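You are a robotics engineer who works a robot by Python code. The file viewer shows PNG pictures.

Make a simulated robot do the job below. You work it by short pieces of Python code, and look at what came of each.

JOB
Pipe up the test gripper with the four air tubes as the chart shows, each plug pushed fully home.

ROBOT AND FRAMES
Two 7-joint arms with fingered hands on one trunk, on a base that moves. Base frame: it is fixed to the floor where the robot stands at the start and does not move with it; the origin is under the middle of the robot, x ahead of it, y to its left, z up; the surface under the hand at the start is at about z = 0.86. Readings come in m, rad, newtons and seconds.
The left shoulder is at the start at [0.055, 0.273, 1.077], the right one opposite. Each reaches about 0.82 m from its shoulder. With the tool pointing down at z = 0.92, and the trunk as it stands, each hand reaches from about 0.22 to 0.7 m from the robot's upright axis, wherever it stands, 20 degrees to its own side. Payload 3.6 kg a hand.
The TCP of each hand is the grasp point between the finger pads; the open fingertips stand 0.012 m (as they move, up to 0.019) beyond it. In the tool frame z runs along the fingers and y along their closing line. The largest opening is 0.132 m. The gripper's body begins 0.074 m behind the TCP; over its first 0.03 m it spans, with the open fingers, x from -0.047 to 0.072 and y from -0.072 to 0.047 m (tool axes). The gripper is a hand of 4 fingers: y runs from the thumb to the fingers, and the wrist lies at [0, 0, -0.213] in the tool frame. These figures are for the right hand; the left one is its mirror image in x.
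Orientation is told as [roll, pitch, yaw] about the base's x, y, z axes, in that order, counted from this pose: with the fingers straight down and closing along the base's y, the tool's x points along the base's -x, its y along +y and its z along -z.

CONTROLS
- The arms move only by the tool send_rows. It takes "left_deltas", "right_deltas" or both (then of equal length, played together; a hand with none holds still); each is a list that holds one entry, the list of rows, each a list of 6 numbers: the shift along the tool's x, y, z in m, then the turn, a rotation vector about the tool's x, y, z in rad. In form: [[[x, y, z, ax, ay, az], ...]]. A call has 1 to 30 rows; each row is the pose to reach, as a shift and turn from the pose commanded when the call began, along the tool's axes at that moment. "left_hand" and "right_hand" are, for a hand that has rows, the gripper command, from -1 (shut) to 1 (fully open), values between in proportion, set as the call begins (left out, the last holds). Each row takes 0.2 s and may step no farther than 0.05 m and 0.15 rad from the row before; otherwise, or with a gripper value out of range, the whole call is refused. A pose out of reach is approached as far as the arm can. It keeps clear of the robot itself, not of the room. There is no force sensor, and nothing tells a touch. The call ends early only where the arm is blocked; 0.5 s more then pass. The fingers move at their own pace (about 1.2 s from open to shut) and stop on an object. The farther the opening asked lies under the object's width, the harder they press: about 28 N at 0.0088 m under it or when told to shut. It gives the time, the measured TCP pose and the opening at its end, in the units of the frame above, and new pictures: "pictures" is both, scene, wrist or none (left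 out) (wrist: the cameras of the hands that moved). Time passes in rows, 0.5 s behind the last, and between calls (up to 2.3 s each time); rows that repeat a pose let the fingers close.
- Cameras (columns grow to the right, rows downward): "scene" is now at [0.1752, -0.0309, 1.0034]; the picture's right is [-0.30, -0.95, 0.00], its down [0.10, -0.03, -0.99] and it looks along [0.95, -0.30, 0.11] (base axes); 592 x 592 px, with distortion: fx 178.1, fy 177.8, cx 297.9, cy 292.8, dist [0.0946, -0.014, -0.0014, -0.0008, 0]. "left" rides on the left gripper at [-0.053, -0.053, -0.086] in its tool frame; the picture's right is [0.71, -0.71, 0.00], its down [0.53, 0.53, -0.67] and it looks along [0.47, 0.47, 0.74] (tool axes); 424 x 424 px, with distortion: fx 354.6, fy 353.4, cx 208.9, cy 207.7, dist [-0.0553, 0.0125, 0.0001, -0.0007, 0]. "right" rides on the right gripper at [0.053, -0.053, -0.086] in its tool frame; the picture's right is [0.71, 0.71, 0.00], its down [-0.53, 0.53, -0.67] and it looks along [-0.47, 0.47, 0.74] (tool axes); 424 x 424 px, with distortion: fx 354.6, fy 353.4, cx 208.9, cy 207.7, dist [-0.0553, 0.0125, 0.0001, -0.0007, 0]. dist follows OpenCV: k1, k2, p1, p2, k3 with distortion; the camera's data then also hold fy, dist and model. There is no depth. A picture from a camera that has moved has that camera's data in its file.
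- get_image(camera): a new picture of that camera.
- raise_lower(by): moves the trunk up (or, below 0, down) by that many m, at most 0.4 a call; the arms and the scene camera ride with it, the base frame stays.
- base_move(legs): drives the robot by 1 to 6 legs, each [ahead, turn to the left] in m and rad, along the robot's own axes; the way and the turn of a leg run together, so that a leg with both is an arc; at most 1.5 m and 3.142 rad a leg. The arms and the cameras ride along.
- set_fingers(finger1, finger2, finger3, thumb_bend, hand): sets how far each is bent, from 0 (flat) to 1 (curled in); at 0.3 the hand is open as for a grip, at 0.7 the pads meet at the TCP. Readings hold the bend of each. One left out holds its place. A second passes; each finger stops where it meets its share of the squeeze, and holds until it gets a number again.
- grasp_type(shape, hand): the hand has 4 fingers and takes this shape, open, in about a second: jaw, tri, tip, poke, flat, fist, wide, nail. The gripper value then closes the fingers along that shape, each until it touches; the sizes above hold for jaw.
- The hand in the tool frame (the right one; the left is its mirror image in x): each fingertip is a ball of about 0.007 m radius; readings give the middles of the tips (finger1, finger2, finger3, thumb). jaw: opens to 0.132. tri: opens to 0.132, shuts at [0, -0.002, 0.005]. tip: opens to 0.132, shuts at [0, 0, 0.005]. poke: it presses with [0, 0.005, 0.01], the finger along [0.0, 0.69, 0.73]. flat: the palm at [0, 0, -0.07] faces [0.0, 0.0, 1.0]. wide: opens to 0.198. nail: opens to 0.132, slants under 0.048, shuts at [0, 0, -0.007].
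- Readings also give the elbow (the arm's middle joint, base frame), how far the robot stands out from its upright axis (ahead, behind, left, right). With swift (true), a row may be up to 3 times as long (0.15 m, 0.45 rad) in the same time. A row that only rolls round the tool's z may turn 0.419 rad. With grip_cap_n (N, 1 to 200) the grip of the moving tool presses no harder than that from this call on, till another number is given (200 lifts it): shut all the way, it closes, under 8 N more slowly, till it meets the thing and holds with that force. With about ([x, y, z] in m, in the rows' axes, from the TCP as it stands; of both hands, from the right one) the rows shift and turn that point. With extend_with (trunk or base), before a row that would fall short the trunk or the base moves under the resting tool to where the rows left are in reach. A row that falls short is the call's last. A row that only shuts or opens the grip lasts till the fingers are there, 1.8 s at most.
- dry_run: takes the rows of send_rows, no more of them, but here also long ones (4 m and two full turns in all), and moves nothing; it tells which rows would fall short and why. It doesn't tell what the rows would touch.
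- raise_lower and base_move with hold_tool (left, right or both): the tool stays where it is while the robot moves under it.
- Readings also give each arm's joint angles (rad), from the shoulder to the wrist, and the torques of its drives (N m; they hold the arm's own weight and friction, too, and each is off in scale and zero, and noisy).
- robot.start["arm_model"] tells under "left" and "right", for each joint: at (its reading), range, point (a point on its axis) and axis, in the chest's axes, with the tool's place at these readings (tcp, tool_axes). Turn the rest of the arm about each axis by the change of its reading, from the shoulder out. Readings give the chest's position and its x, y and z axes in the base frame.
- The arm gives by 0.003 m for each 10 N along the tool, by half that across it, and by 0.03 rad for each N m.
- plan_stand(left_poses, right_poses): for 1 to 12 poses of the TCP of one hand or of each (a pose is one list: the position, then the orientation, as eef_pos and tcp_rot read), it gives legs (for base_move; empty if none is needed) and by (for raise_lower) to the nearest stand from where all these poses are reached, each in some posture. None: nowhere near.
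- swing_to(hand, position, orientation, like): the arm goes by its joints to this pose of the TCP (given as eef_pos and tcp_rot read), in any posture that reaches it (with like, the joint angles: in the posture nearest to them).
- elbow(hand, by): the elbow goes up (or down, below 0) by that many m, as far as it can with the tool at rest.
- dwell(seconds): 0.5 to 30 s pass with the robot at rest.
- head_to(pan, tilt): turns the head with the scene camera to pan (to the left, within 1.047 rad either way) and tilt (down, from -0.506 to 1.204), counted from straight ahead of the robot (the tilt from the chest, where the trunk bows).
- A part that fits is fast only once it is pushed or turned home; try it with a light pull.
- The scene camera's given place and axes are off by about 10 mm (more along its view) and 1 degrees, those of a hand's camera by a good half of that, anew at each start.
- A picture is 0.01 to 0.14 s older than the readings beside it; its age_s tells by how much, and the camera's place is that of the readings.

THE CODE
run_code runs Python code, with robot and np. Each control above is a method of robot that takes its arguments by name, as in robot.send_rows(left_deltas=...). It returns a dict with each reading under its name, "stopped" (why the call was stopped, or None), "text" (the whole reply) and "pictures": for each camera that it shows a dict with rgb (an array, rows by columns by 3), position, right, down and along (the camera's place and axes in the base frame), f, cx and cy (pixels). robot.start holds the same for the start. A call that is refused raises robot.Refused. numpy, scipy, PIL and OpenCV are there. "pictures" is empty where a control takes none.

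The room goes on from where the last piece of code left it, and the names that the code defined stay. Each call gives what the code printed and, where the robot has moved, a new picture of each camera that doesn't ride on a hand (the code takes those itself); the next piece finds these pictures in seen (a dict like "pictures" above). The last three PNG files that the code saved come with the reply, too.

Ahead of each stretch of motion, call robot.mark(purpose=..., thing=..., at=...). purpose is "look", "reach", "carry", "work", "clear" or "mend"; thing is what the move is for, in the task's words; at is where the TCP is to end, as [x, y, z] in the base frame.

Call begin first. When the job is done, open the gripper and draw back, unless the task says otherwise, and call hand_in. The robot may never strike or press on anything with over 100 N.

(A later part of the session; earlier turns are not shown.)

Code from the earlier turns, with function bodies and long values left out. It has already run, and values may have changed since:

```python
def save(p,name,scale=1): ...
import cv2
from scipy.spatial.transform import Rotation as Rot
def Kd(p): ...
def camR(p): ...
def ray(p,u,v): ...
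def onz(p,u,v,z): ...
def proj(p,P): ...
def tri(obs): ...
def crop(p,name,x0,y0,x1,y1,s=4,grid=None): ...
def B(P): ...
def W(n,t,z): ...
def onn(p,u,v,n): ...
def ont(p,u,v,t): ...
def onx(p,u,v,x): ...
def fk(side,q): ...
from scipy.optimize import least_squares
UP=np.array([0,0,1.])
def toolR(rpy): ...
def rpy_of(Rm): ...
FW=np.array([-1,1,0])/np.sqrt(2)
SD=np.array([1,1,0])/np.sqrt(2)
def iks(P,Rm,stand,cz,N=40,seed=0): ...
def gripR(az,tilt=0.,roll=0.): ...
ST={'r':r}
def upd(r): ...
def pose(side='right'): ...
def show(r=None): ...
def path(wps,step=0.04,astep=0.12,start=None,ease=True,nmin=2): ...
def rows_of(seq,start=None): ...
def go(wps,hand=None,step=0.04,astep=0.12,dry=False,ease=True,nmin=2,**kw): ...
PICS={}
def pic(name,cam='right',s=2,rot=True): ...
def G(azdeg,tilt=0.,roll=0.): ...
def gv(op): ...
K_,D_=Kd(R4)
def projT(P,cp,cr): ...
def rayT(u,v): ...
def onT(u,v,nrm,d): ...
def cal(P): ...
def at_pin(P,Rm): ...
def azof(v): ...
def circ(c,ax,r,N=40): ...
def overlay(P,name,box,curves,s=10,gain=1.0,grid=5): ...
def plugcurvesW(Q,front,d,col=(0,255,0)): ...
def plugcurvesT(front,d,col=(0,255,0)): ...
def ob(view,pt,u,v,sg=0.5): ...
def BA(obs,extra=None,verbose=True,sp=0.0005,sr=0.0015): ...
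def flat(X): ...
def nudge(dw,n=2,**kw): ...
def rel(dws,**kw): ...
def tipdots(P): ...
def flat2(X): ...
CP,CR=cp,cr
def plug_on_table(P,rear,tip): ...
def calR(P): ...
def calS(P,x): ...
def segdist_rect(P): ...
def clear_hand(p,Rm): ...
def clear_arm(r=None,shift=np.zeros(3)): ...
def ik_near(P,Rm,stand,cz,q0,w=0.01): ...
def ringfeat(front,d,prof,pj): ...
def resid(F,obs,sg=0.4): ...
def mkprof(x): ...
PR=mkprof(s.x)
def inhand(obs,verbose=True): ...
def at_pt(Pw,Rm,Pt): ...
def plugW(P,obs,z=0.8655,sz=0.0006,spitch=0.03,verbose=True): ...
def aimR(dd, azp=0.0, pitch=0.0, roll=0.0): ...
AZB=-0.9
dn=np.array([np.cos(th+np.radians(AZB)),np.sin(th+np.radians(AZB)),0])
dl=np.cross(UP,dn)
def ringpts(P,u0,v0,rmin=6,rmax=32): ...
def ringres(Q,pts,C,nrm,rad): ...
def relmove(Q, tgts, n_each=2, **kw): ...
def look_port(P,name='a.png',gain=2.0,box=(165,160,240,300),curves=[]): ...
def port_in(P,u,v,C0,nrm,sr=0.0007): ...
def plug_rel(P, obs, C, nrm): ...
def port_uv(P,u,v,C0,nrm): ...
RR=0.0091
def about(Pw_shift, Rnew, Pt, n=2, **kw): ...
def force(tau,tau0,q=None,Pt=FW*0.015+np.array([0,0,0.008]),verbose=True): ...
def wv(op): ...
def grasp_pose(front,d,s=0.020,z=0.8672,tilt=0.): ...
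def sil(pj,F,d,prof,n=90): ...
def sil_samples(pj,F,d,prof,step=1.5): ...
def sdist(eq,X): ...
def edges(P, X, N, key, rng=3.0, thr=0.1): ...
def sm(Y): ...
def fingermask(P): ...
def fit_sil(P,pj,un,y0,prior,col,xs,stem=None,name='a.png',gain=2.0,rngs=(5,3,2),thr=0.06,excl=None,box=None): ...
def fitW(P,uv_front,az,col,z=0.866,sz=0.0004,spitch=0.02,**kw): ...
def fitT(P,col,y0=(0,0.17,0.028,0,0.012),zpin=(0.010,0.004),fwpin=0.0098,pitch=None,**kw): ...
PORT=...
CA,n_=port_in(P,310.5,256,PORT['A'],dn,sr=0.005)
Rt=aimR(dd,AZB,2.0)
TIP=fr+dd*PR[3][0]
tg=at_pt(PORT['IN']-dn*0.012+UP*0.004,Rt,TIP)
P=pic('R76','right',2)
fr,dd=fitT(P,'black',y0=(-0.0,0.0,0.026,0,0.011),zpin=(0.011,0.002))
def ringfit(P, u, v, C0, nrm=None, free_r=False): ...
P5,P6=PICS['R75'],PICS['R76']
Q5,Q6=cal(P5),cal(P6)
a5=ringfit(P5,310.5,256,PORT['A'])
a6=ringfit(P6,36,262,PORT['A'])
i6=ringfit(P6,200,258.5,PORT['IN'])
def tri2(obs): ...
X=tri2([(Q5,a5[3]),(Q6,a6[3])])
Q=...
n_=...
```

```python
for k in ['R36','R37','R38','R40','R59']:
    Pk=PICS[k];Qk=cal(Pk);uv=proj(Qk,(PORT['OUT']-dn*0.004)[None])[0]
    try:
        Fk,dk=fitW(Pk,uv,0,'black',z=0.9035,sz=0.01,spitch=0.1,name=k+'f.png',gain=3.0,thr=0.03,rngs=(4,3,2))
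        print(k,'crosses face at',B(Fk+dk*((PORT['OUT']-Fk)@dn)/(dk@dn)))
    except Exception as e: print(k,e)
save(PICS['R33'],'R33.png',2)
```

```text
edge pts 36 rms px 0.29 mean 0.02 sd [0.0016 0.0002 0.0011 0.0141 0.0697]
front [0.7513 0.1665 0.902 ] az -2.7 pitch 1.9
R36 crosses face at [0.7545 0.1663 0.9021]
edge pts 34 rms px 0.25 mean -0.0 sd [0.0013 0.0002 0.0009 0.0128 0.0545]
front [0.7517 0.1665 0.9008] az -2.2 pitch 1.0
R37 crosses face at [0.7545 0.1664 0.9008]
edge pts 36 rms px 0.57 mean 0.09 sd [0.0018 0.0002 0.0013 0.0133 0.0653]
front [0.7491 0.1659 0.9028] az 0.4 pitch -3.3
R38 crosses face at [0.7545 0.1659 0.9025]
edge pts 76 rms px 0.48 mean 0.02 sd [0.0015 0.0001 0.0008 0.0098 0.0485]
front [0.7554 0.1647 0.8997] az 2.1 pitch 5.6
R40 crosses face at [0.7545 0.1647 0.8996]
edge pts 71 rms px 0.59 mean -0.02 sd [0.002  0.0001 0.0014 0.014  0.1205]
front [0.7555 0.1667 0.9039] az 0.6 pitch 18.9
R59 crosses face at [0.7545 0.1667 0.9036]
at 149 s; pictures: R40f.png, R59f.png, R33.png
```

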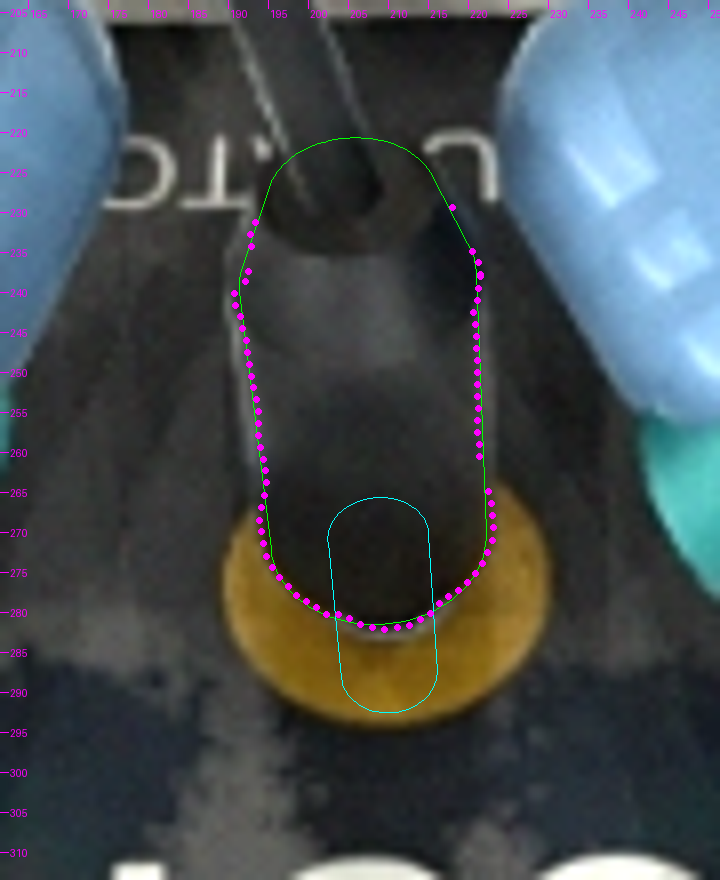

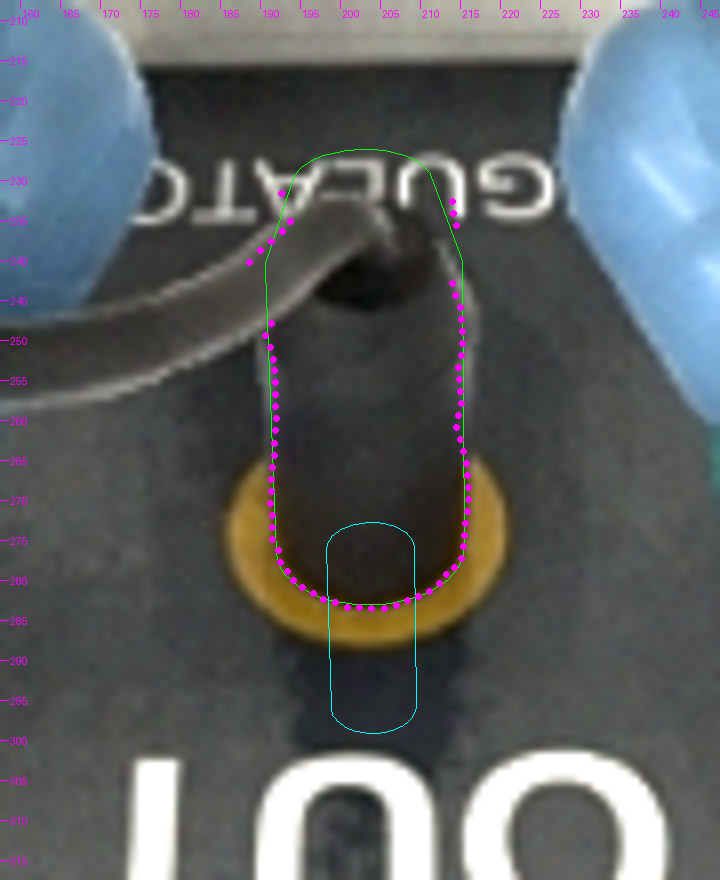

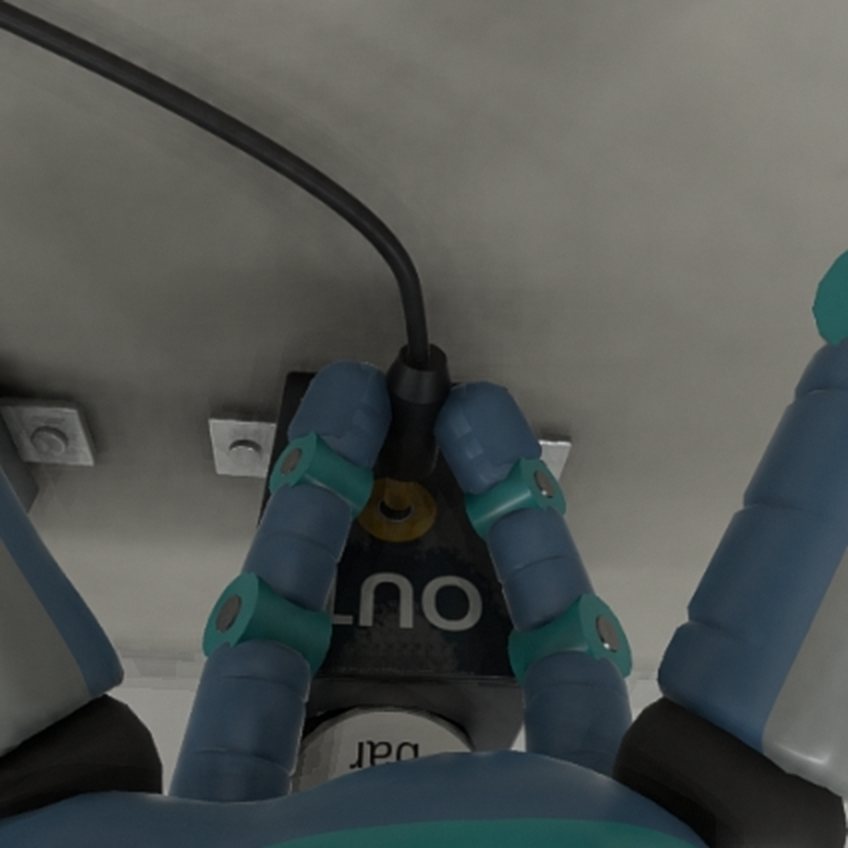

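```python
PORT['IN']=ringfit(P6,200,258.5,W(0.7582,0.031,0.902))[0];print(B(PORT['IN']))
fr=FW*0.026+SD*(-0.0008)+np.array([0,0,0.0111]);dd=(FW*np.cos(0.02)+SD*np.sin(0.02))*np.cos(-0.035)+np.array([0,0,1.])*np.sin(-0.035)
TIP=fr+dd*PR[3][0]
Rt=aimR(dd,AZB,2.0)
tau0=ST['r']['right_joint torques']
a=at_pt(PORT['IN']-dn*0.006,Rt,TIP);b=at_pt(PORT['IN']+dn*0.002,Rt,TIP)
robot.mark(purpose='carry',thing='second plug of the black tube into valves IN',at=[float(x) for x in b[0]])
st=(Q6['pa'],Q6['Ra']);seq=path([a],start=st,ease=False,nmin=3)+path([b],start=a,ease=False,nmin=4)
upd(robot.send_rows(right_deltas=[rows_of(seq,st)]));show();force(ST['r']['right_joint torques'],tau0)
P=pic('R77','right',0);Q=cal(P);print(B(Q['pa']),B(b[0]))
fr2,dd2=fitT(P,'black',y0=(-0.0,0.0,0.026,0,0.011),zpin=(0.011,0.002),box=(160,165,245,290))
print('tip',B(Q['pa']+Q['Ra']@(fr2+dd2*PR[3][0])))
```

```text
[0.7582 0.0304 0.9019]
hand az -2.0 tilt -0.0
t 150.5 stopped None | tcp B [0.7175 0.0337 0.9097] az -1.7 tilt -0.3 roll -0.2 gap 0.1251
  q [0.834, 1.354, -1.403, 1.0, -1.255, 1.026, -2.595] elbow [ 0.6264 -0.1995  1.2663] base [ 0.0635 -0.367 ] -0.22 chest z 1.2947
force on plug fwd/left/up [8.2 0.8 0.5] resid [ 0.1 -0.5 -0.1 -0.6  0.1  0.  -0.1]
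[0.7176 0.0334 0.9107] [0.7214 0.0323 0.9126]
edge pts 51 rms px 0.25 mean -0.04 sd [0.008  0.0449 0.0009 0.0002 0.0007]
yaw -2.8 level at tilt -1.9 front fw/side/z [ 0.0241 -0.0016  0.0113] axis at pinch side/z -0.0009 0.0117
tip [0.7544 0.0301 0.8996]
at 151 s; pictures: scene, a.png
```

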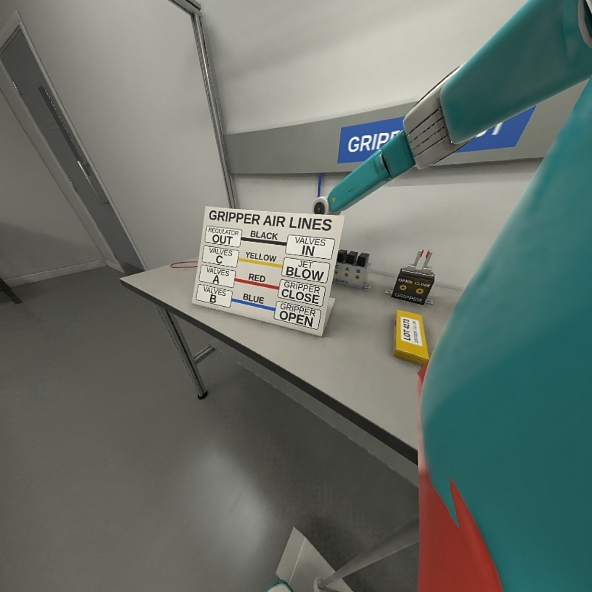

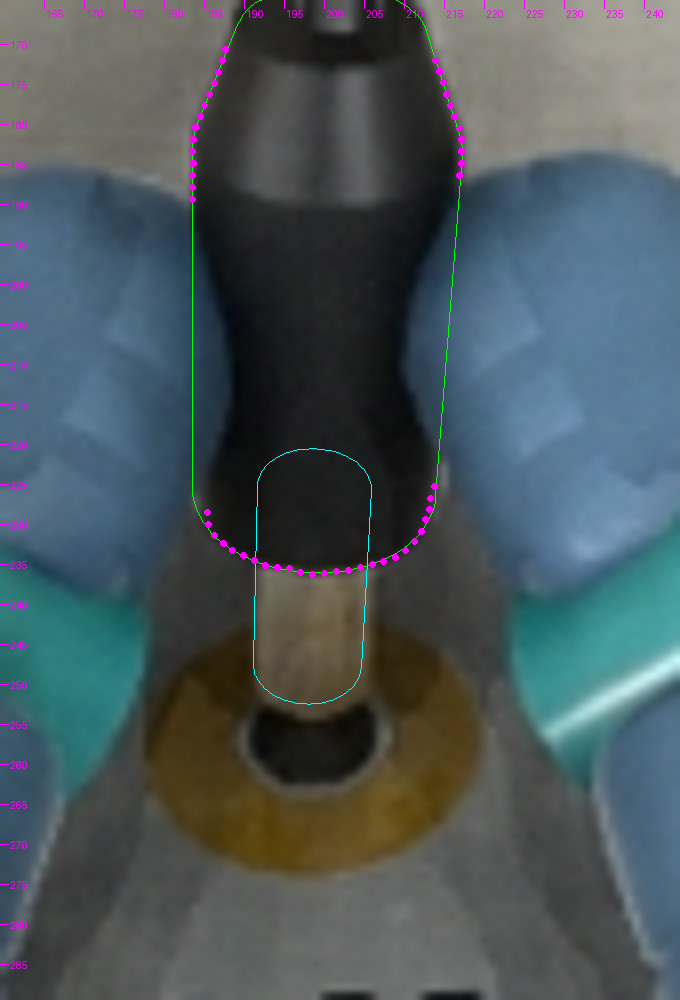

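```python
tipW=Q['pa']+Q['Ra']@(fr2+dd2*PR[3][0])
C,r_,k,uv=ringfit(P,198.5,258,tipW);print('port',B(C),'ring r',r_,k,uv)
robot.mark(purpose='mend',thing='second plug of the black tube into valves IN',at=[float(x) for x in Q['pa']+UP*0.004])
rel([-dn*0.004,-dn*0.0055+UP*0.002,-dn*0.0055+UP*0.0035])
force(ST['r']['right_joint torques'],tau0)
P=pic('R78','right',0);Q=cal(P);print(B(Q['pa']))
fr2,dd2=fitT(P,'black',y0=(-0.0,0.0,0.025,0,0.011),zpin=(0.011,0.002),box=(160,165,245,290))
tipW=Q['pa']+Q['Ra']@(fr2+dd2*PR[3][0]);print('tip',B(tipW))
C2,r2,k,uv=ringfit(P,198.5,258,C);print('port',B(C2),'ring r',r2,k,uv)
```

```text
port [0.7544 0.0305 0.9049] ring r 0.00864339427591982 48 [198.5535 256.9944]
t 151.5 stopped None | tcp B [0.7166 0.0339 0.9145] az -1.8 tilt 0.0 roll -0.1 gap 0.1251
  q [0.84, 1.372, -1.407, 1.035, -1.269, 1.023, -2.569] elbow [ 0.6295 -0.2045  1.2719] base [ 0.0635 -0.367 ] -0.22 chest z 1.2953
force on plug fwd/left/up [ 1.7 -0.3  2.1] resid [ 0.4 -0.2 -0.1 -0.1  0.   0.  -0. ]
[0.7167 0.0334 0.9142]
edge pts 50 rms px 0.42 mean -0.1 sd [0.0089 0.0467 0.0011 0.0002 0.0009]
yaw -0.6 level at tilt 2.7 front fw/side/z [ 0.0247 -0.0008  0.0129] axis at pinch side/z -0.0006 0.0122
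tip [0.7542 0.0313 0.9007]
port [0.7545 0.0313 0.9054] ring r 0.00863651544484009 51 [200.773  252.4885]
at 152 s; pictures: scene, a.png
```

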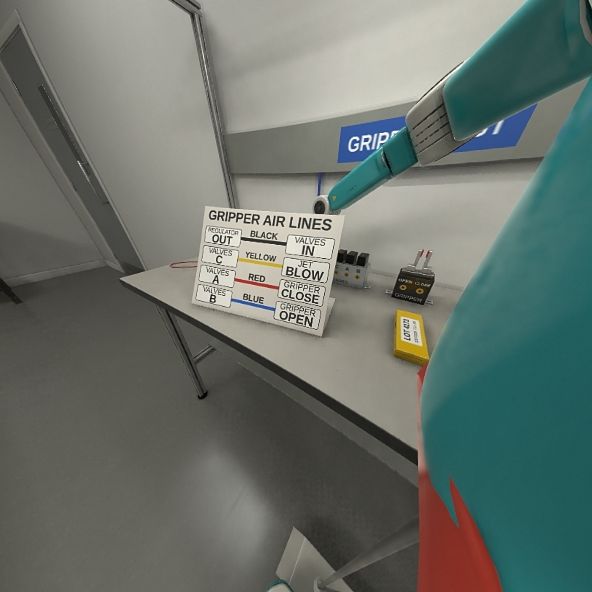

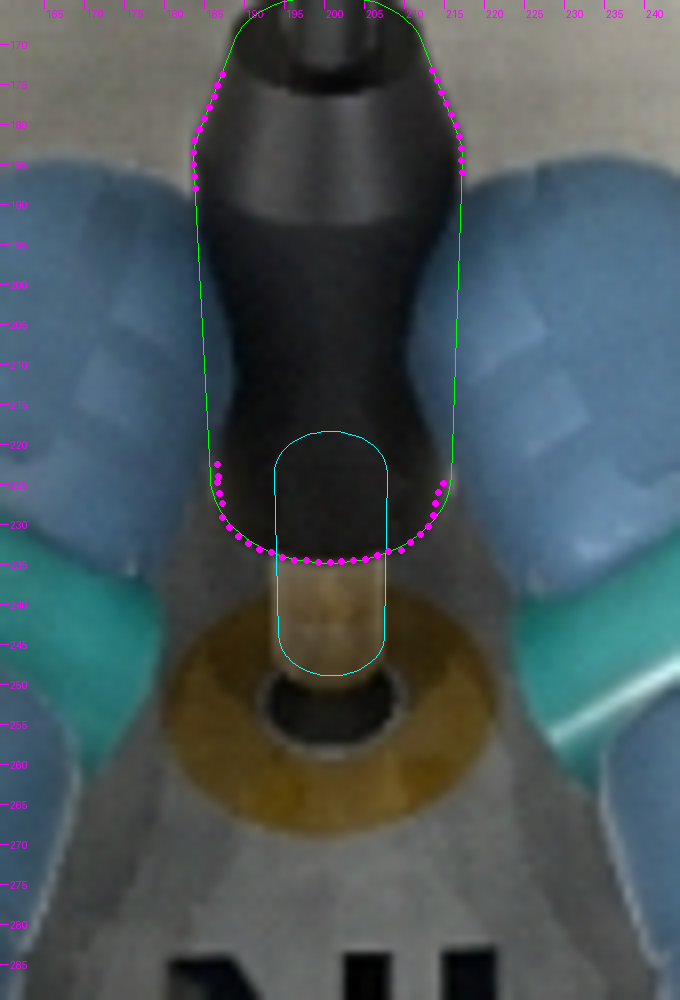

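```python
def rayT(u,v):
    x=cv2.undistortPointsIter(np.array([[[u,v]]],float),K_,D_,None,None,(3,100,1e-9))[0,0];return CP,CR@np.r_[x,1]
def onx(u,v,x0):
    o,r_=rayT(u,v);return o+r_*(x0-o[0])/r_[0]
crop(PICS['R78'],'a.png',200,170,330,380,5,10)
crop(PICS['R76'],'b.png',200,170,330,380,5,10)
save(PICS['R78'],'c.png',2)
for hw in (0.007,0.008,0.009,0.01):
    print(hw,onx(263.5,235.5,hw),onx(295,311,hw))
print(PICS['R76']['tips'],PICS['R78']['tips'])
```

```text
0.007 [ 0.007   0.0224 -0.007 ] [ 0.007   0.0329 -0.0316]
0.008 [ 0.008   0.0208 -0.0087] [ 0.008   0.0311 -0.0328]
0.009 [ 0.009   0.0193 -0.0104] [ 0.009   0.0293 -0.034 ]
0.01 [ 0.01    0.0177 -0.0121] [ 0.01    0.0276 -0.0352]
[[ 0.0964 -0.0001 -0.0097]
 [ 0.0002  0.0142  0.0097]
 [-0.0179  0.0001  0.0108]
 [ 0.0005 -0.1019 -0.0158]] [[ 0.0964 -0.0001 -0.0097]
 [-0.0005  0.0139  0.0094]
 [-0.0161  0.0001  0.0105]
 [ 0.0005 -0.1019 -0.0158]]
at 152 s; pictures: a.png, b.png, c.png
```

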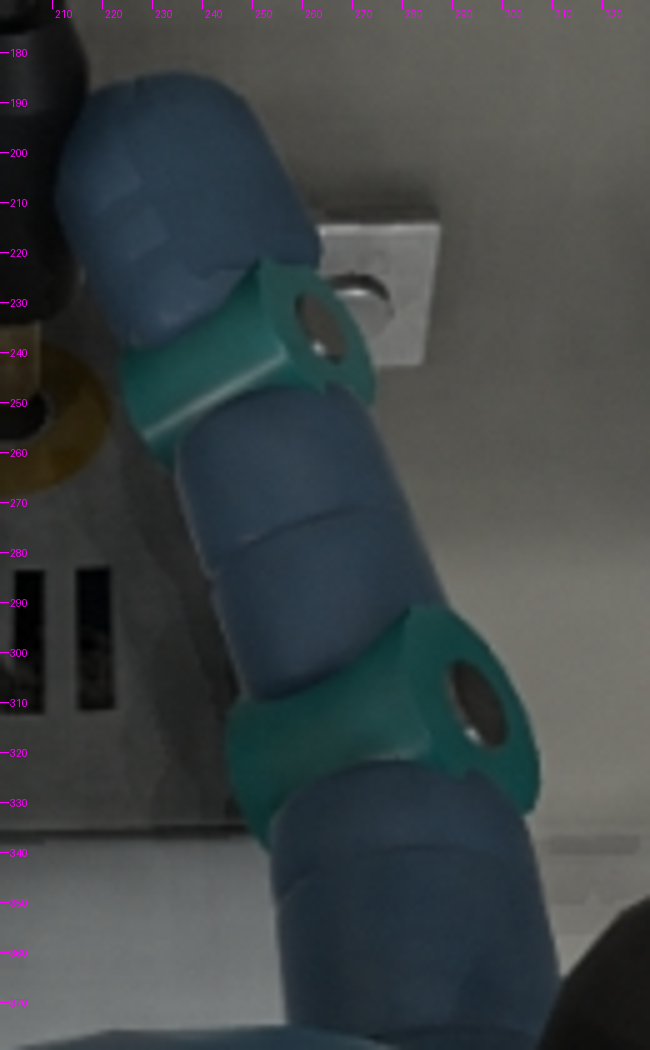

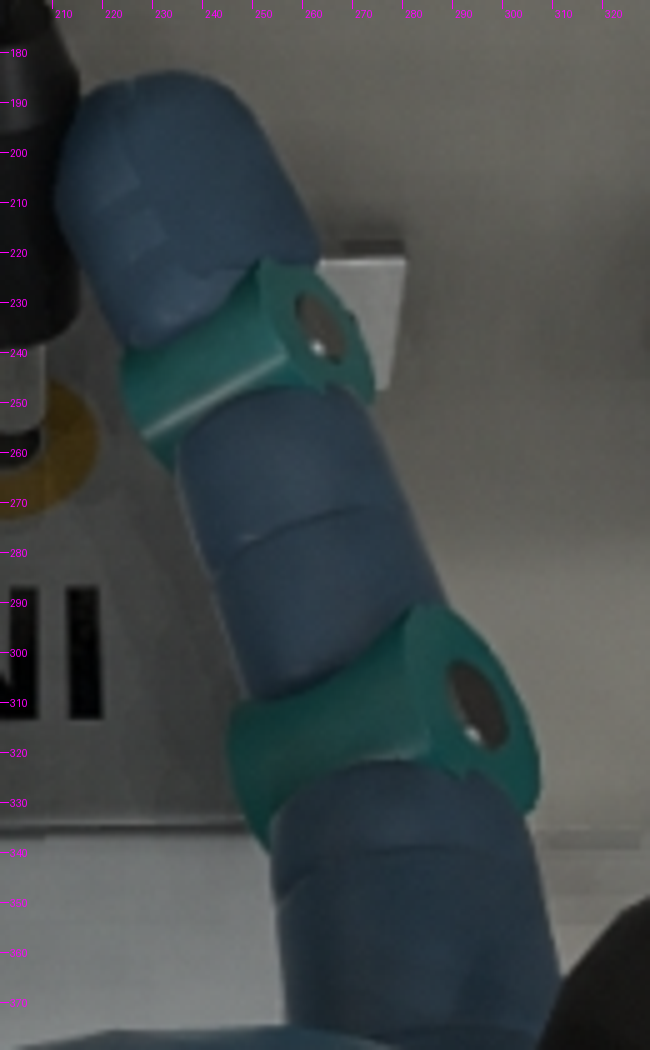

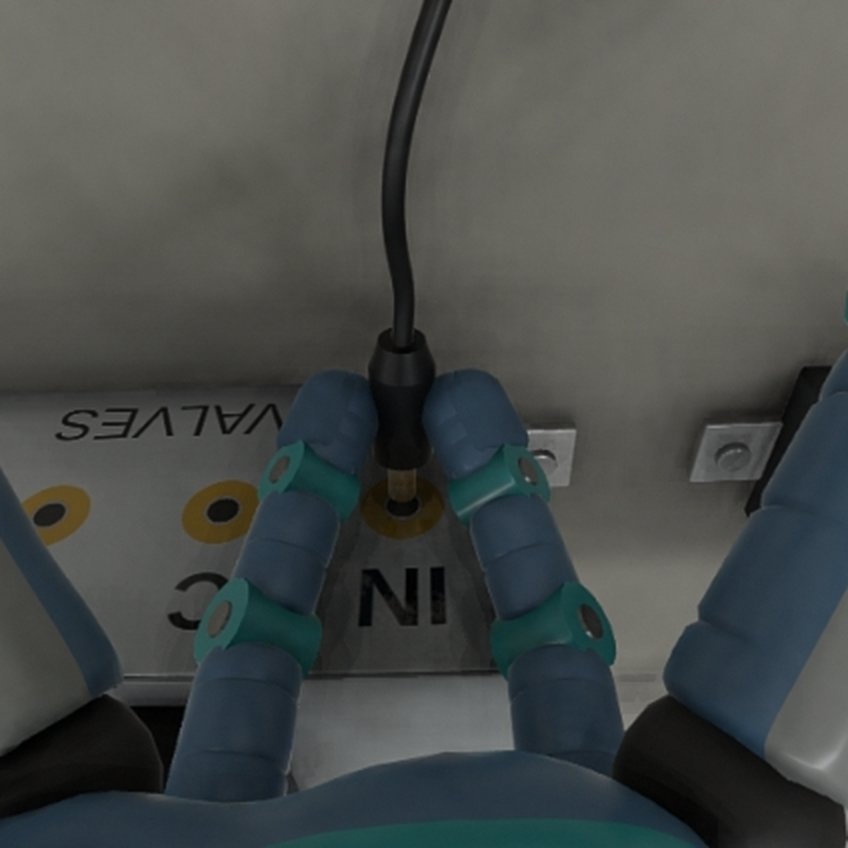

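```python
TIP=fr2+dd2*(PR[3][0]+0.0005)
p,Rm=pose();Rn=Rot.from_rotvec(-dl*np.radians(2.5)).as_matrix()@Rm
c=p+Rm@TIP
seq=[(p-dn*0.003,Rm),at_pt(c-dn*0.003+UP*0.0037,Rn,TIP),at_pt(c-dn*0.0015+UP*0.0037,Rn,TIP)]
upd(robot.send_rows(right_deltas=[rows_of(seq)]));show();force(ST['r']['right_joint torques'],tau0)
P=pic('R79','right',0);Q=cal(P);print(B(Q['pa']))
fr2,dd2=fitT(P,'black',y0=(-0.0,0.0,0.025,0,0.011),zpin=(0.011,0.002),box=(160,165,245,290))
tipW=Q['pa']+Q['Ra']@(fr2+dd2*PR[3][0]);print('tip',B(tipW))
C2,r2,k,uv=ringfit(P,200,250,C);print('port',B(C2),'ring r',r2,k,uv)
```

```text
t 152.6 stopped None | tcp B [0.7148 0.0343 0.9171] az -1.8 tilt 2.5 roll 0.3 gap 0.1251
  q [0.855, 1.391, -1.428, 1.098, -1.332, 0.998, -2.492] elbow [ 0.6297 -0.2052  1.2784] base [ 0.0635 -0.367 ] -0.22 chest z 1.2953
force on plug fwd/left/up [-0.4 -0.2  0.3] resid [ 0.2 -0.8  0.1 -0.5  0.   0.  -0.1]
[0.7141 0.0341 0.917 ]
edge pts 52 rms px 0.31 mean -0.09 sd [0.0081 0.0586 0.001  0.0001 0.0007]
yaw 0.7 level at tilt -5.3 front fw/side/z [ 0.026  -0.0005  0.0122] axis at pinch side/z -0.0007 0.0137
tip [0.7533 0.0327 0.9076]
port [0.7545 0.0313 0.9048] ring r 0.008723229898485224 49 [199.3454 246.7068]
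at 153 s; pictures: scene, a.png
```

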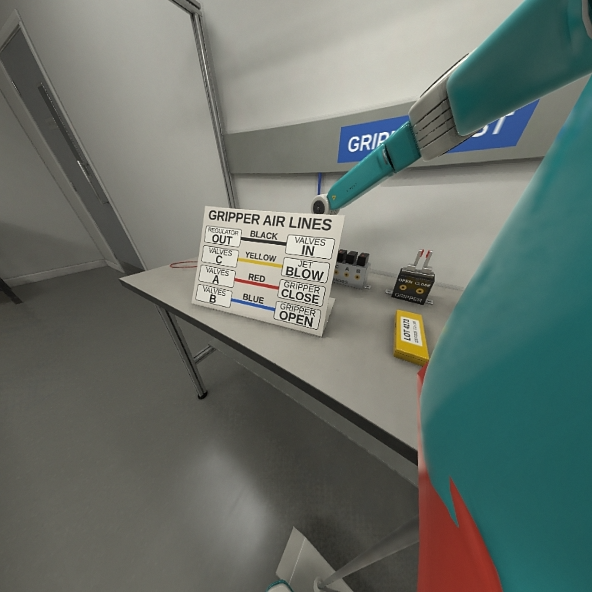

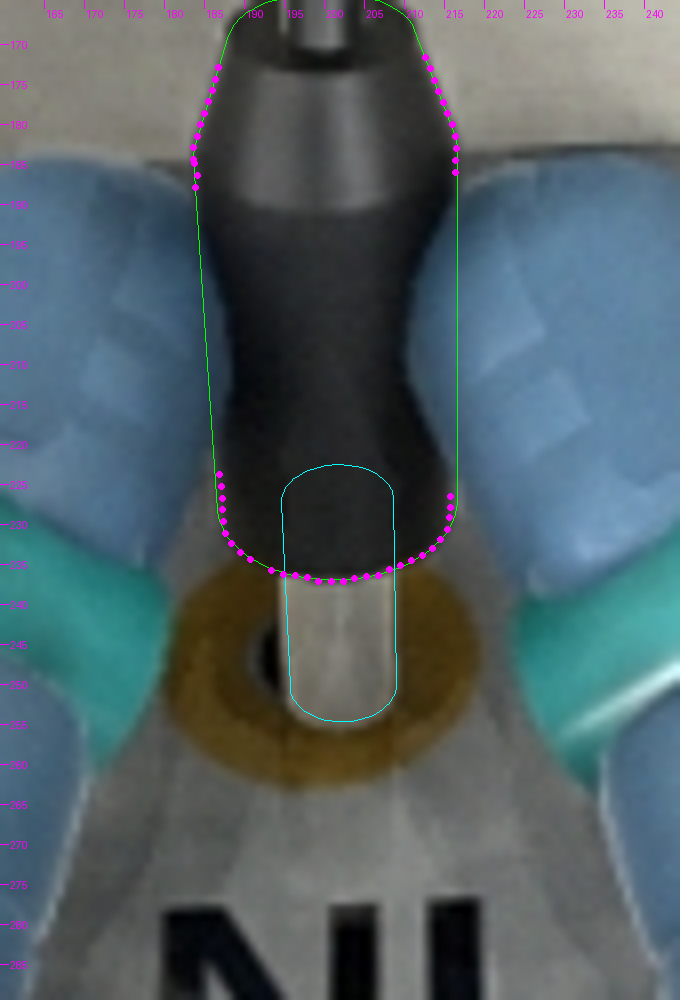

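```python
def fitT2(P,col,arcs,y0=(0,0.0,0.026,0,0.011),zpin=(0.0115,0.002),fwpin=0.0105,uu=(None,None),**kw):
    # arcs: lowest v of rear face, cylinder rear, front shoulder, stem tip
    pj=lambda X:projT(X,CP,CR)[0]
    def un(y): return FW*y[2]+SD*y[3]+np.array([0,0,y[4]]),(FW*np.cos(y[0])+SD*np.sin(y[0]))*np.cos(y[1])+np.array([0,0,1.])*np.sin(y[1])
    def zp(y): fr,dd=un(y);return (fr-dd*(y[2]-fwpin)/(dd@FW))
    obs=[(a,None,None) for a in arcs[:3]]+[(arcs[3],)+tuple(uu)]
    def pr(y): return np.r_[(zp(y)[2]-zpin[0])/zpin[1],resid(ringfeat(*un(y),PR,pj),obs,0.5)]
    y=fit_sil(P,pj,un,y0,pr,col,[.03,.03,.001,.001,.001],**kw);fr,dd=un(y)
    print('yaw',round(np.degrees(y[0]),1),'level at tilt',round(np.degrees(y[1]),1),'front fw/side/z',y[2:].round(4),'axis at pinch side/z',round(zp(y)@SD,4),round(zp(y)[2],4),'arc res',pr(y)[1:].round(1))
    return fr,dd
for k,arcs in [('R76',(178.5,195.8,239.5,256.0)),('R77',(172.5,190.0,236.2,254.3)),('R78',(176,192.2,234.8,250.5)),('R79',(173.3,190.8,237,255.7))]:
    Pk=PICS[k];Qk=cal(Pk);f_,d_=fitT2(Pk,'black',arcs,name='x.png');tw=Qk['pa']+Qk['Ra']@(f_+d_*PR[3][0])
    Ck,rk,_,_=ringfit(Pk,*proj(Qk,C[None])[0],C)
    print(k,'tip',B(tw),'port',B(Ck),round(rk,5),'tip-port fwd/left/up mm',(np.array([(tw-Ck)@dn,(tw-Ck)@dl,(tw-Ck)[2]])*1e3).round(1))
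```

```text
edge pts 56 rms px 0.21 mean -0.04 sd [0.0062 0.0163 0.0007 0.0001 0.0006]
yaw 1.3 level at tilt -4.3 front fw/side/z [ 0.0268 -0.0008  0.0117] axis at pinch side/z -0.0012 0.013 arc res [ 1.1  0.  -0.1  1.1]
R76 tip [0.7451 0.0317 0.9093] port [0.7544 0.0306 0.905 ] 0.00864 tip-port fwd/left/up mm [-9.3  1.   4.3]
edge pts 52 rms px 0.32 mean -0.06 sd [0.0089 0.0162 0.0007 0.0002 0.0006]
yaw -2.8 level at tilt -6.6 front fw/side/z [ 0.025  -0.0016  0.0117] axis at pinch side/z -0.0009 0.0134 arc res [ 1.   0.3 -0.4  0.6]
R77 tip [0.7552 0.03   0.9003] port [0.7544 0.0305 0.9048] 0.00868 tip-port fwd/left/up mm [ 0.8 -0.4 -4.5]
edge pts 52 rms px 0.41 mean -0.07 sd [0.0089 0.0158 0.0008 0.0002 0.0007]
yaw -0.5 level at tilt -1.6 front fw/side/z [ 0.026  -0.0008  0.0138] axis at pinch side/z -0.0007 0.0142 arc res [ 0.2  0.9 -0.   0.7]
R78 tip [0.7555 0.0313 0.9008] port [0.7545 0.0312 0.9055] 0.00861 tip-port fwd/left/up mm [ 1.1  0.1 -4.6]
edge pts 53 rms px 0.3 mean -0.08 sd [0.008  0.016  0.0007 0.0002 0.0006]
yaw 0.9 level at tilt -8.2 front fw/side/z [ 0.0266 -0.0004  0.0125] axis at pinch side/z -0.0007 0.0148 arc res [ 1.1 -0.  -0.2  0.5]
R79 tip [0.7538 0.0327 0.908 ] port [0.7545 0.0313 0.9048] 0.00869 tip-port fwd/left/up mm [-0.7  1.4  3.2]
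at 153 s; pictures: x.png
```

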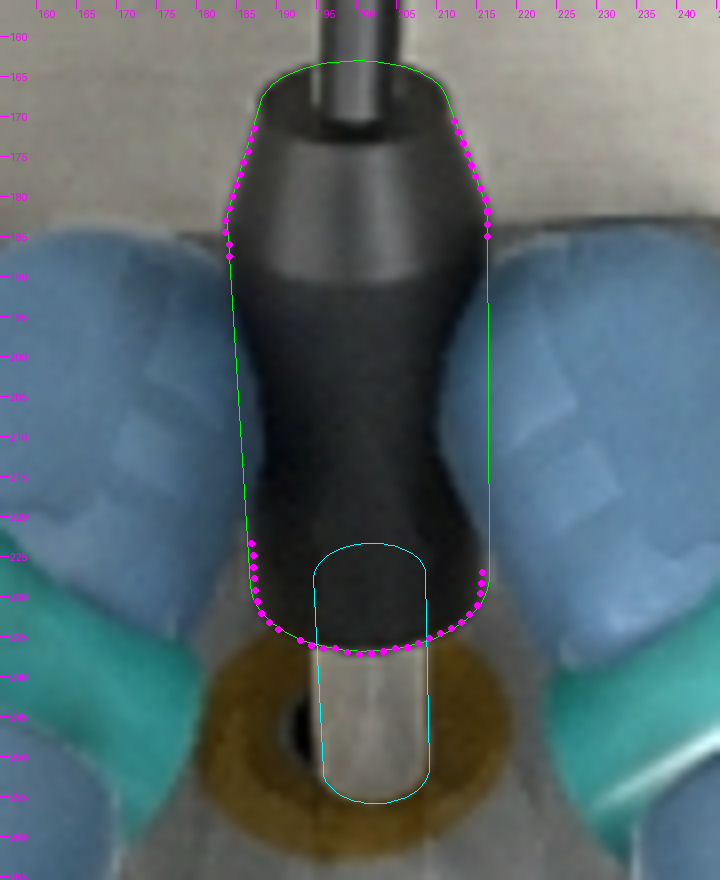

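```python
RAPP=0.0087
def rel_tip(P,col,arcs,Cn,**kw):
    Q=cal(P);f_,d_=fitT2(P,col,arcs,**kw);TIP=f_+d_*PR[3][0];tw=Q['pa']+Q['Ra']@TIP;dw=Q['Ra']@d_
    Ck,rk,k,_=ringfit(P,*proj(Q,Cn[None])[0],Cn)
    e=np.array([(tw-Ck)@dn,(tw-Ck)@dl,(tw-Ck)[2]])
    print('tcp',B(Q['pa']),'port',B(Ck),'r',round(rk,5),k,'| tip-port fwd/left/up mm',(e*1e3).round(1),'plug yaw',round(azof(dw)-AZB,1),'pitch',round(np.degrees(np.arcsin(dw[2])),1))
    return Q,TIP,d_,Ck
PORT['IN']=W(0.7554,0.031,0.904)
Q,TIP,d_,Ck=rel_tip(PICS['R79'],'black',(173.3,190.8,237,255.7),PORT['IN'],name='x.png')
Rn=Rot.from_rotvec(dl*np.radians(5)).as_matrix()@Q['Ra']
relmove(Q,[at_pt(Ck-dn*0.0012,Rn,TIP)],3)
P=pic('R80','right',0);look_port(P,'a.png',2.0,(160,155,245,285));print(ST['r']['right_fingertips'])
```

```text
edge pts 53 rms px 0.3 mean -0.08 sd [0.008  0.016  0.0007 0.0002 0.0006]
yaw 0.9 level at tilt -8.2 front fw/side/z [ 0.0266 -0.0004  0.0125] axis at pinch side/z -0.0007 0.0148 arc res [ 1.1 -0.  -0.2  0.5]
tcp [0.7141 0.0341 0.917 ] port [0.7554 0.0313 0.9041] r 0.00877 47 | tip-port fwd/left/up mm [-1.6  1.5  4. ] plug yaw -0.0 pitch 10.6
t 154.0 stopped None | tcp B [0.7173 0.0316 0.9158] az -1.8 tilt -2.3 roll -0.1 gap 0.1251
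  q [0.826, 1.365, -1.382, 0.997, -1.216, 1.051, -2.628] elbow [ 0.628  -0.2069  1.2677] base [ 0.0635 -0.367 ] -0.22 chest z 1.2953
[[0.0964, -0.0001, -0.0097], [-0.0005, 0.0139, 0.0094], [-0.0162, 0.0003, 0.0123], [0.0005, -0.1019, -0.0158]]
at 154 s; pictures: scene, x.png, a.png
```

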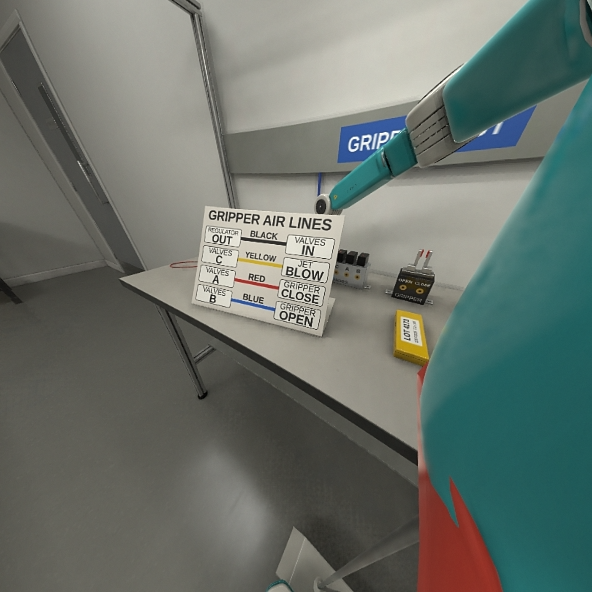

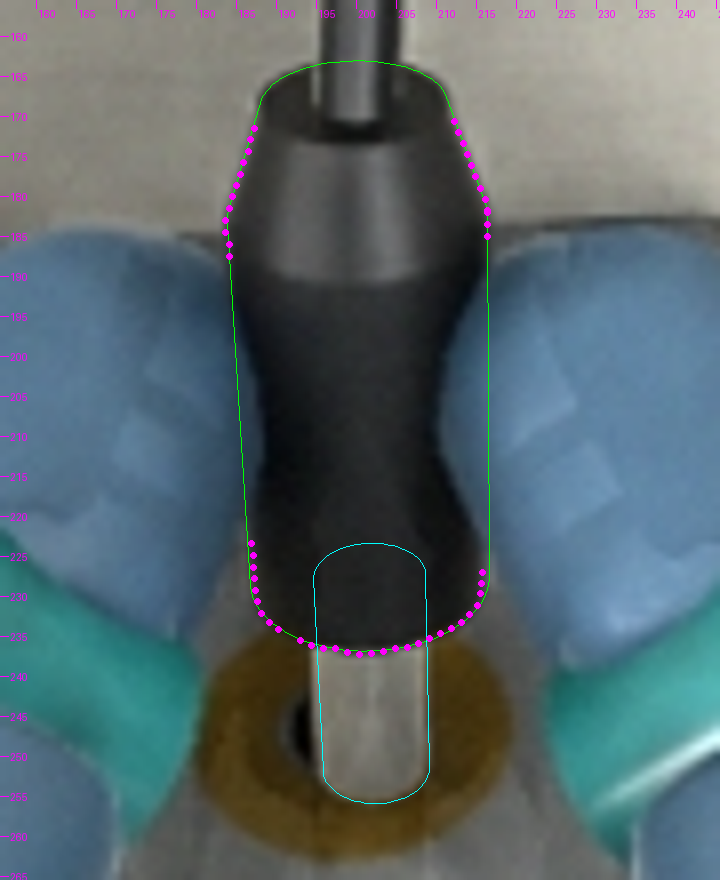

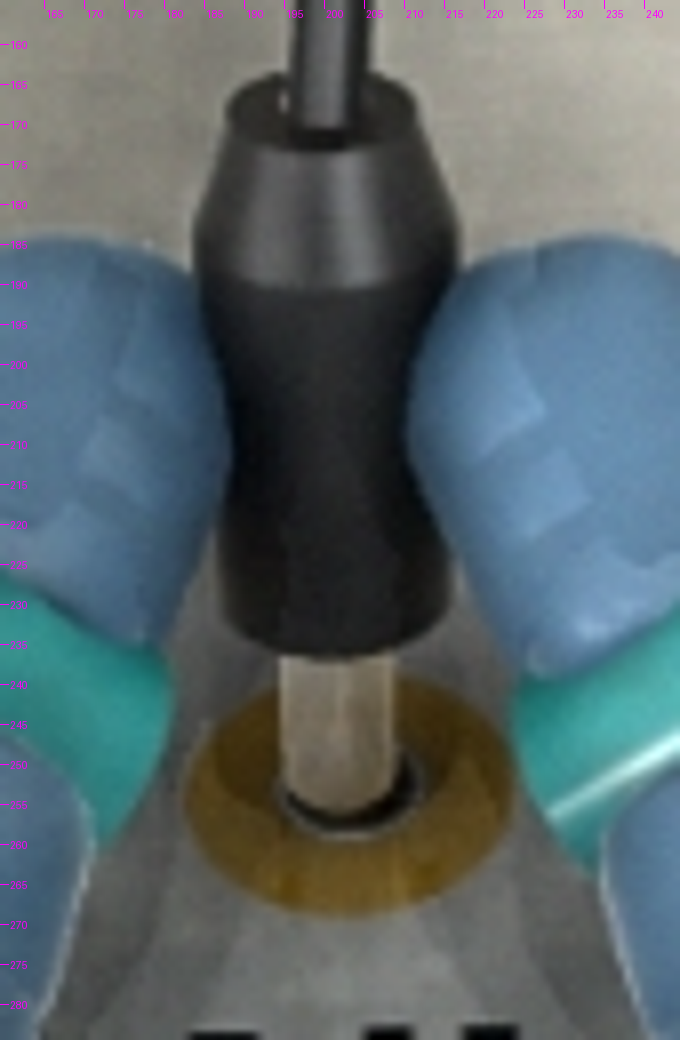

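```python
Q,TIP,d_,Ck=rel_tip(P,'black',(173.2,190.5,237,256.2),PORT['IN'],uu=(194.4,208.9),name='x.png')
```

```text
edge pts 54 rms px 0.3 mean -0.08 sd [0.0055 0.015  0.0007 0.0001 0.0006]
yaw 0.5 level at tilt -8.8 front fw/side/z [ 0.0266 -0.0005  0.0124] axis at pinch side/z -0.0007 0.0149 arc res [ 0.7  0.  -0.1  0.1  2.1 -0.2]
tcp [0.7169 0.0319 0.9163] port [0.7554 0.0307 0.9052] r 0.00873 48 | tip-port fwd/left/up mm [ 0.3 -0.5 -1. ] plug yaw -0.4 pitch 6.4
at 154 s; pictures: x.png
```

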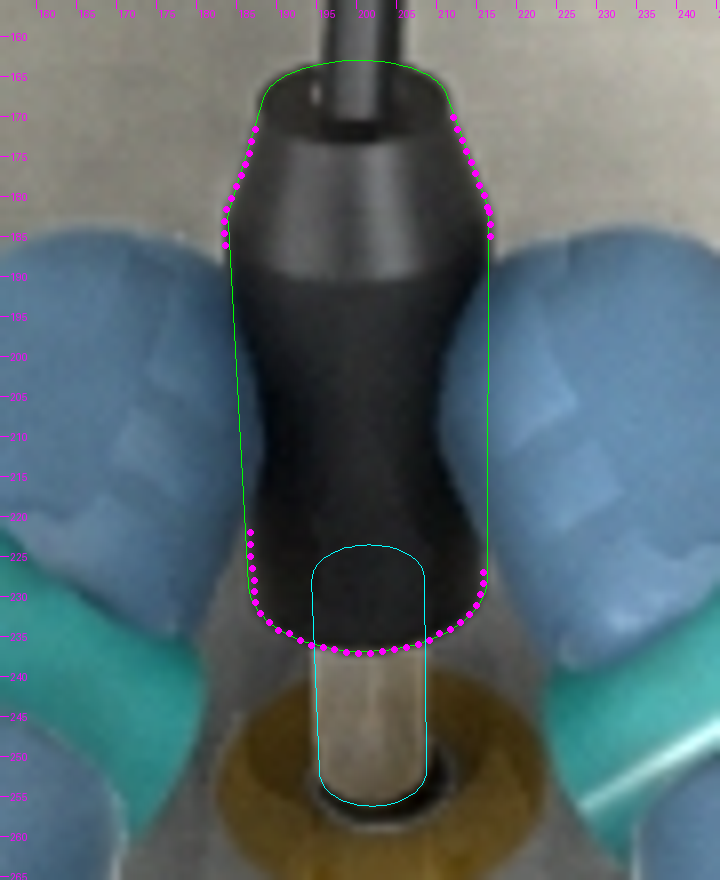

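```python
tau0=ST['r']['right_joint torques']
robot.mark(purpose='work',thing='second plug of the black tube into valves IN',at=[float(x) for x in Q['pa']+dn*0.008+UP*0.003])
rel([dn*f*1e-3+dl*0.0005+UP*u*1e-3 for f,u in [(0.2,0.6),(1.5,0.7),(2.8,0.9),(4.0,1.4)]]);force(ST['r']['right_joint torques'],tau0)
P=pic('R81','right',0);look_port(P,'a.png',2.0,(160,155,245,285));print(B(cal(P)['pa']))
```

```text
t 155.1 stopped None | tcp B [0.7185 0.0314 0.9163] az -1.8 tilt -2.4 roll 0.0 gap 0.1251
  q [0.824, 1.363, -1.377, 0.979, -1.21, 1.056, -2.644] elbow [ 0.6296 -0.2042  1.2705] base [ 0.0635 -0.367 ] -0.22 chest z 1.2953
force on plug fwd/left/up [ 1.6 -0.7  0.9] resid [-0.  -0.4  0.  -0.4  0.1  0.  -0. ]
[0.7188 0.0318 0.9168]
at 155 s; pictures: scene, a.png
```

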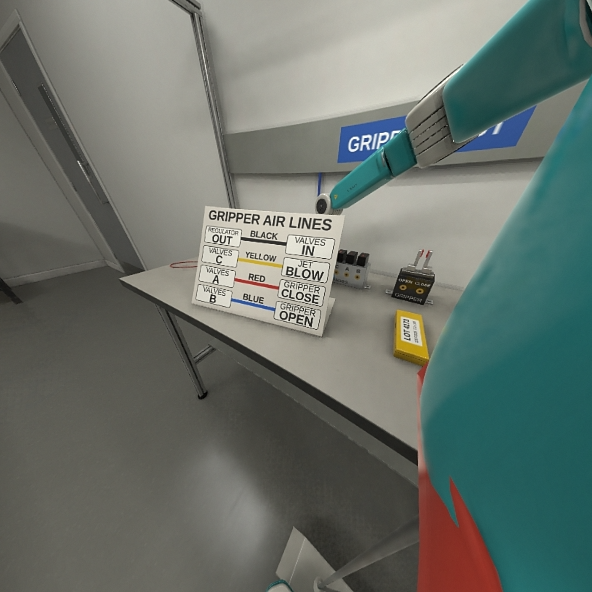

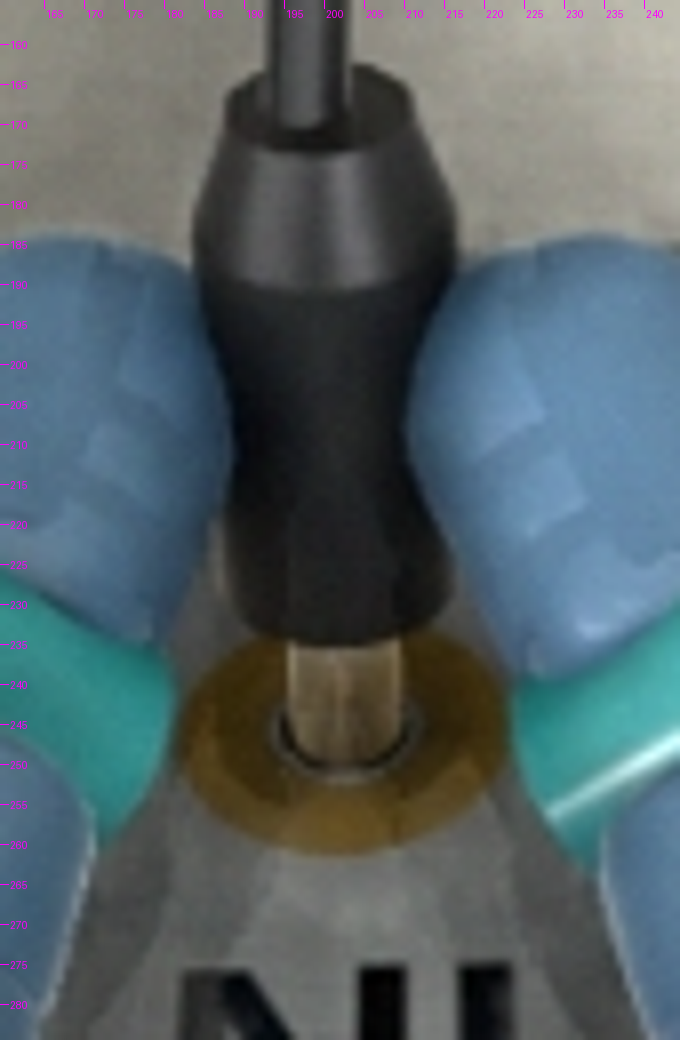

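```python
def seated(P,Cn,obs):
    Q=cal(P);Ck,rk,k,_=ringfit(P,*proj(Q,Cn[None])[0],Cn);print('port',B(Ck),round(rk,5),k)
    F,d=plug_rel(P,obs,Ck,dn);Ft=Q['Ra'].T@(F-Q['pa']);dt=Q['Ra'].T@d
    print('front in hand fw/side/z',np.round([Ft@FW,Ft@SD,Ft[2]],4),'tcp to face',round((Ck-Q['pa'])@dn,4));return Q,Ck,F,d
Q,Ck,F,d=seated(P,PORT['IN'],[(173.4,None,None),(190.7,183.4,216.7),(235.3,None,None)])
PIN=FW*0.0105+np.array([0,0,0.0145])
pin=Q['pa']+Q['Ra']@PIN;e=pin-Ck;print('pinch left/up',e@dl,e[2])
```

```text
port [0.7554 0.0303 0.9032] 0.0087 37
gap mm 11.5 +- 0.6 off left/up mm [-0.01  0.08] yaw(left) -0.1 pitch(up) 2.8 chi2 1.3
front in hand fw/side/z [ 0.0258 -0.0005  0.013 ] tcp to face 0.0366
pinch left/up 0.0007302478128351296 -0.00135489760412133
at 155 s; pictures: none, as the robot has not moved
```

```python
Rn=Rot.from_rotvec(-dl*np.radians(4)).as_matrix()@pose()[1]
seq=about(dn*0.009+UP*0.0012-dl*0.0003,Rn,PIN,5)
upd(robot.send_rows(right_deltas=[rows_of(seq)]));show();force(ST['r']['right_joint torques'],tau0)
P=pic('R82','right',0);look_port(P,'a.png',2.0,(160,150,245,280));print(B(cal(P)['pa']),ST['r']['right_fingertips'])
```

```text
t 156.6 stopped None | tcp B [0.7253 0.0314 0.9191] az -1.7 tilt 1.1 roll 0.1 gap 0.1251
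  q [0.838, 1.379, -1.403, 1.028, -1.281, 1.025, -2.576] elbow [ 0.6264 -0.204   1.2741] base [ 0.0635 -0.367 ] -0.22 chest z 1.295
force on plug fwd/left/up [7.8 0.3 0.9] resid [ 0.1 -0.4  0.  -0.3  0.   0.   0.1]
[0.7251 0.0311 0.919 ] [[0.0964, -0.0001, -0.0097], [0.0, 0.013, 0.0095], [-0.0162, 0.0003, 0.0123], [0.0005, -0.1019, -0.0158]]
at 157 s; pictures: scene, a.png
```

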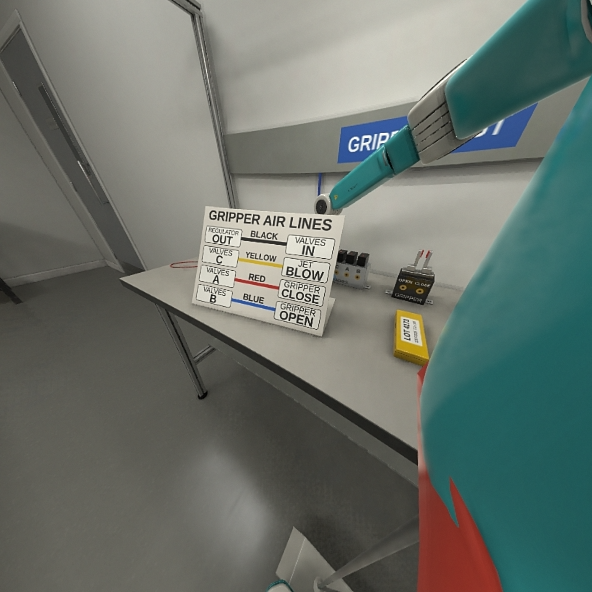

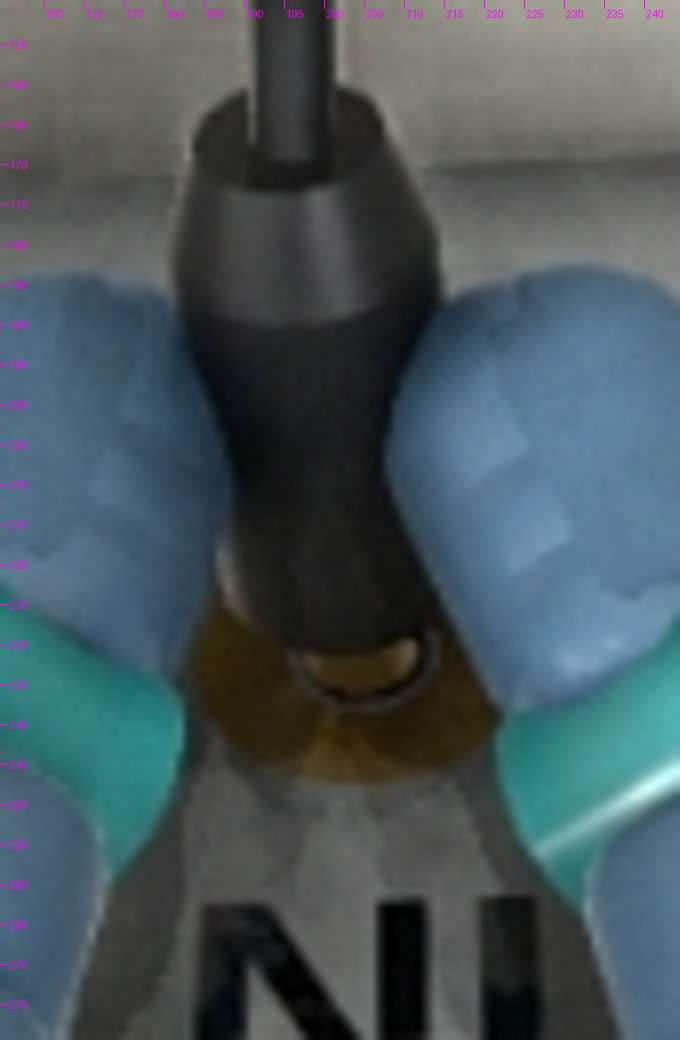

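```python
Q=cal(P);Ck=port_uv(P,204.5,231.3,PORT['IN'],dn);print(B(Ck))
o,r_=ray(Q,204.5,231.3);Ck=o+r_*((PORT['IN']-o)@dn)/(r_@dn);print(B(Ck))
look_port(P,'a.png',2.5,(160,150,245,280),[(proj(Q,circ(Ck,dn,RAPP)),(0,255,0)),(proj(Q,circ(Ck,dn,0.0035)),(0,255,0))])
F,d=plug_rel(P,[(173.0,None,None),(190.2,181.0,214.8),(231.3,None,None)],Ck,dn)
Ft=Q['Ra'].T@(F-Q['pa']);print('front in hand',Ft@FW,Ft@SD,Ft[2],'tcp to face',(Ck-Q['pa'])@dn)
```

```text
[0.7563 0.0308 0.905 ]
[0.7554 0.0308 0.9058]
gap mm 6.6 +- 0.5 off left/up mm [-0.02  0.08] yaw(left) 3.6 pitch(up) 0.3 chi2 1.6
front in hand 0.02348452760391439 0.00010968969529145894 0.013577609997389366 tcp to face 0.030340460297841973
at 157 s; pictures: a.png
```

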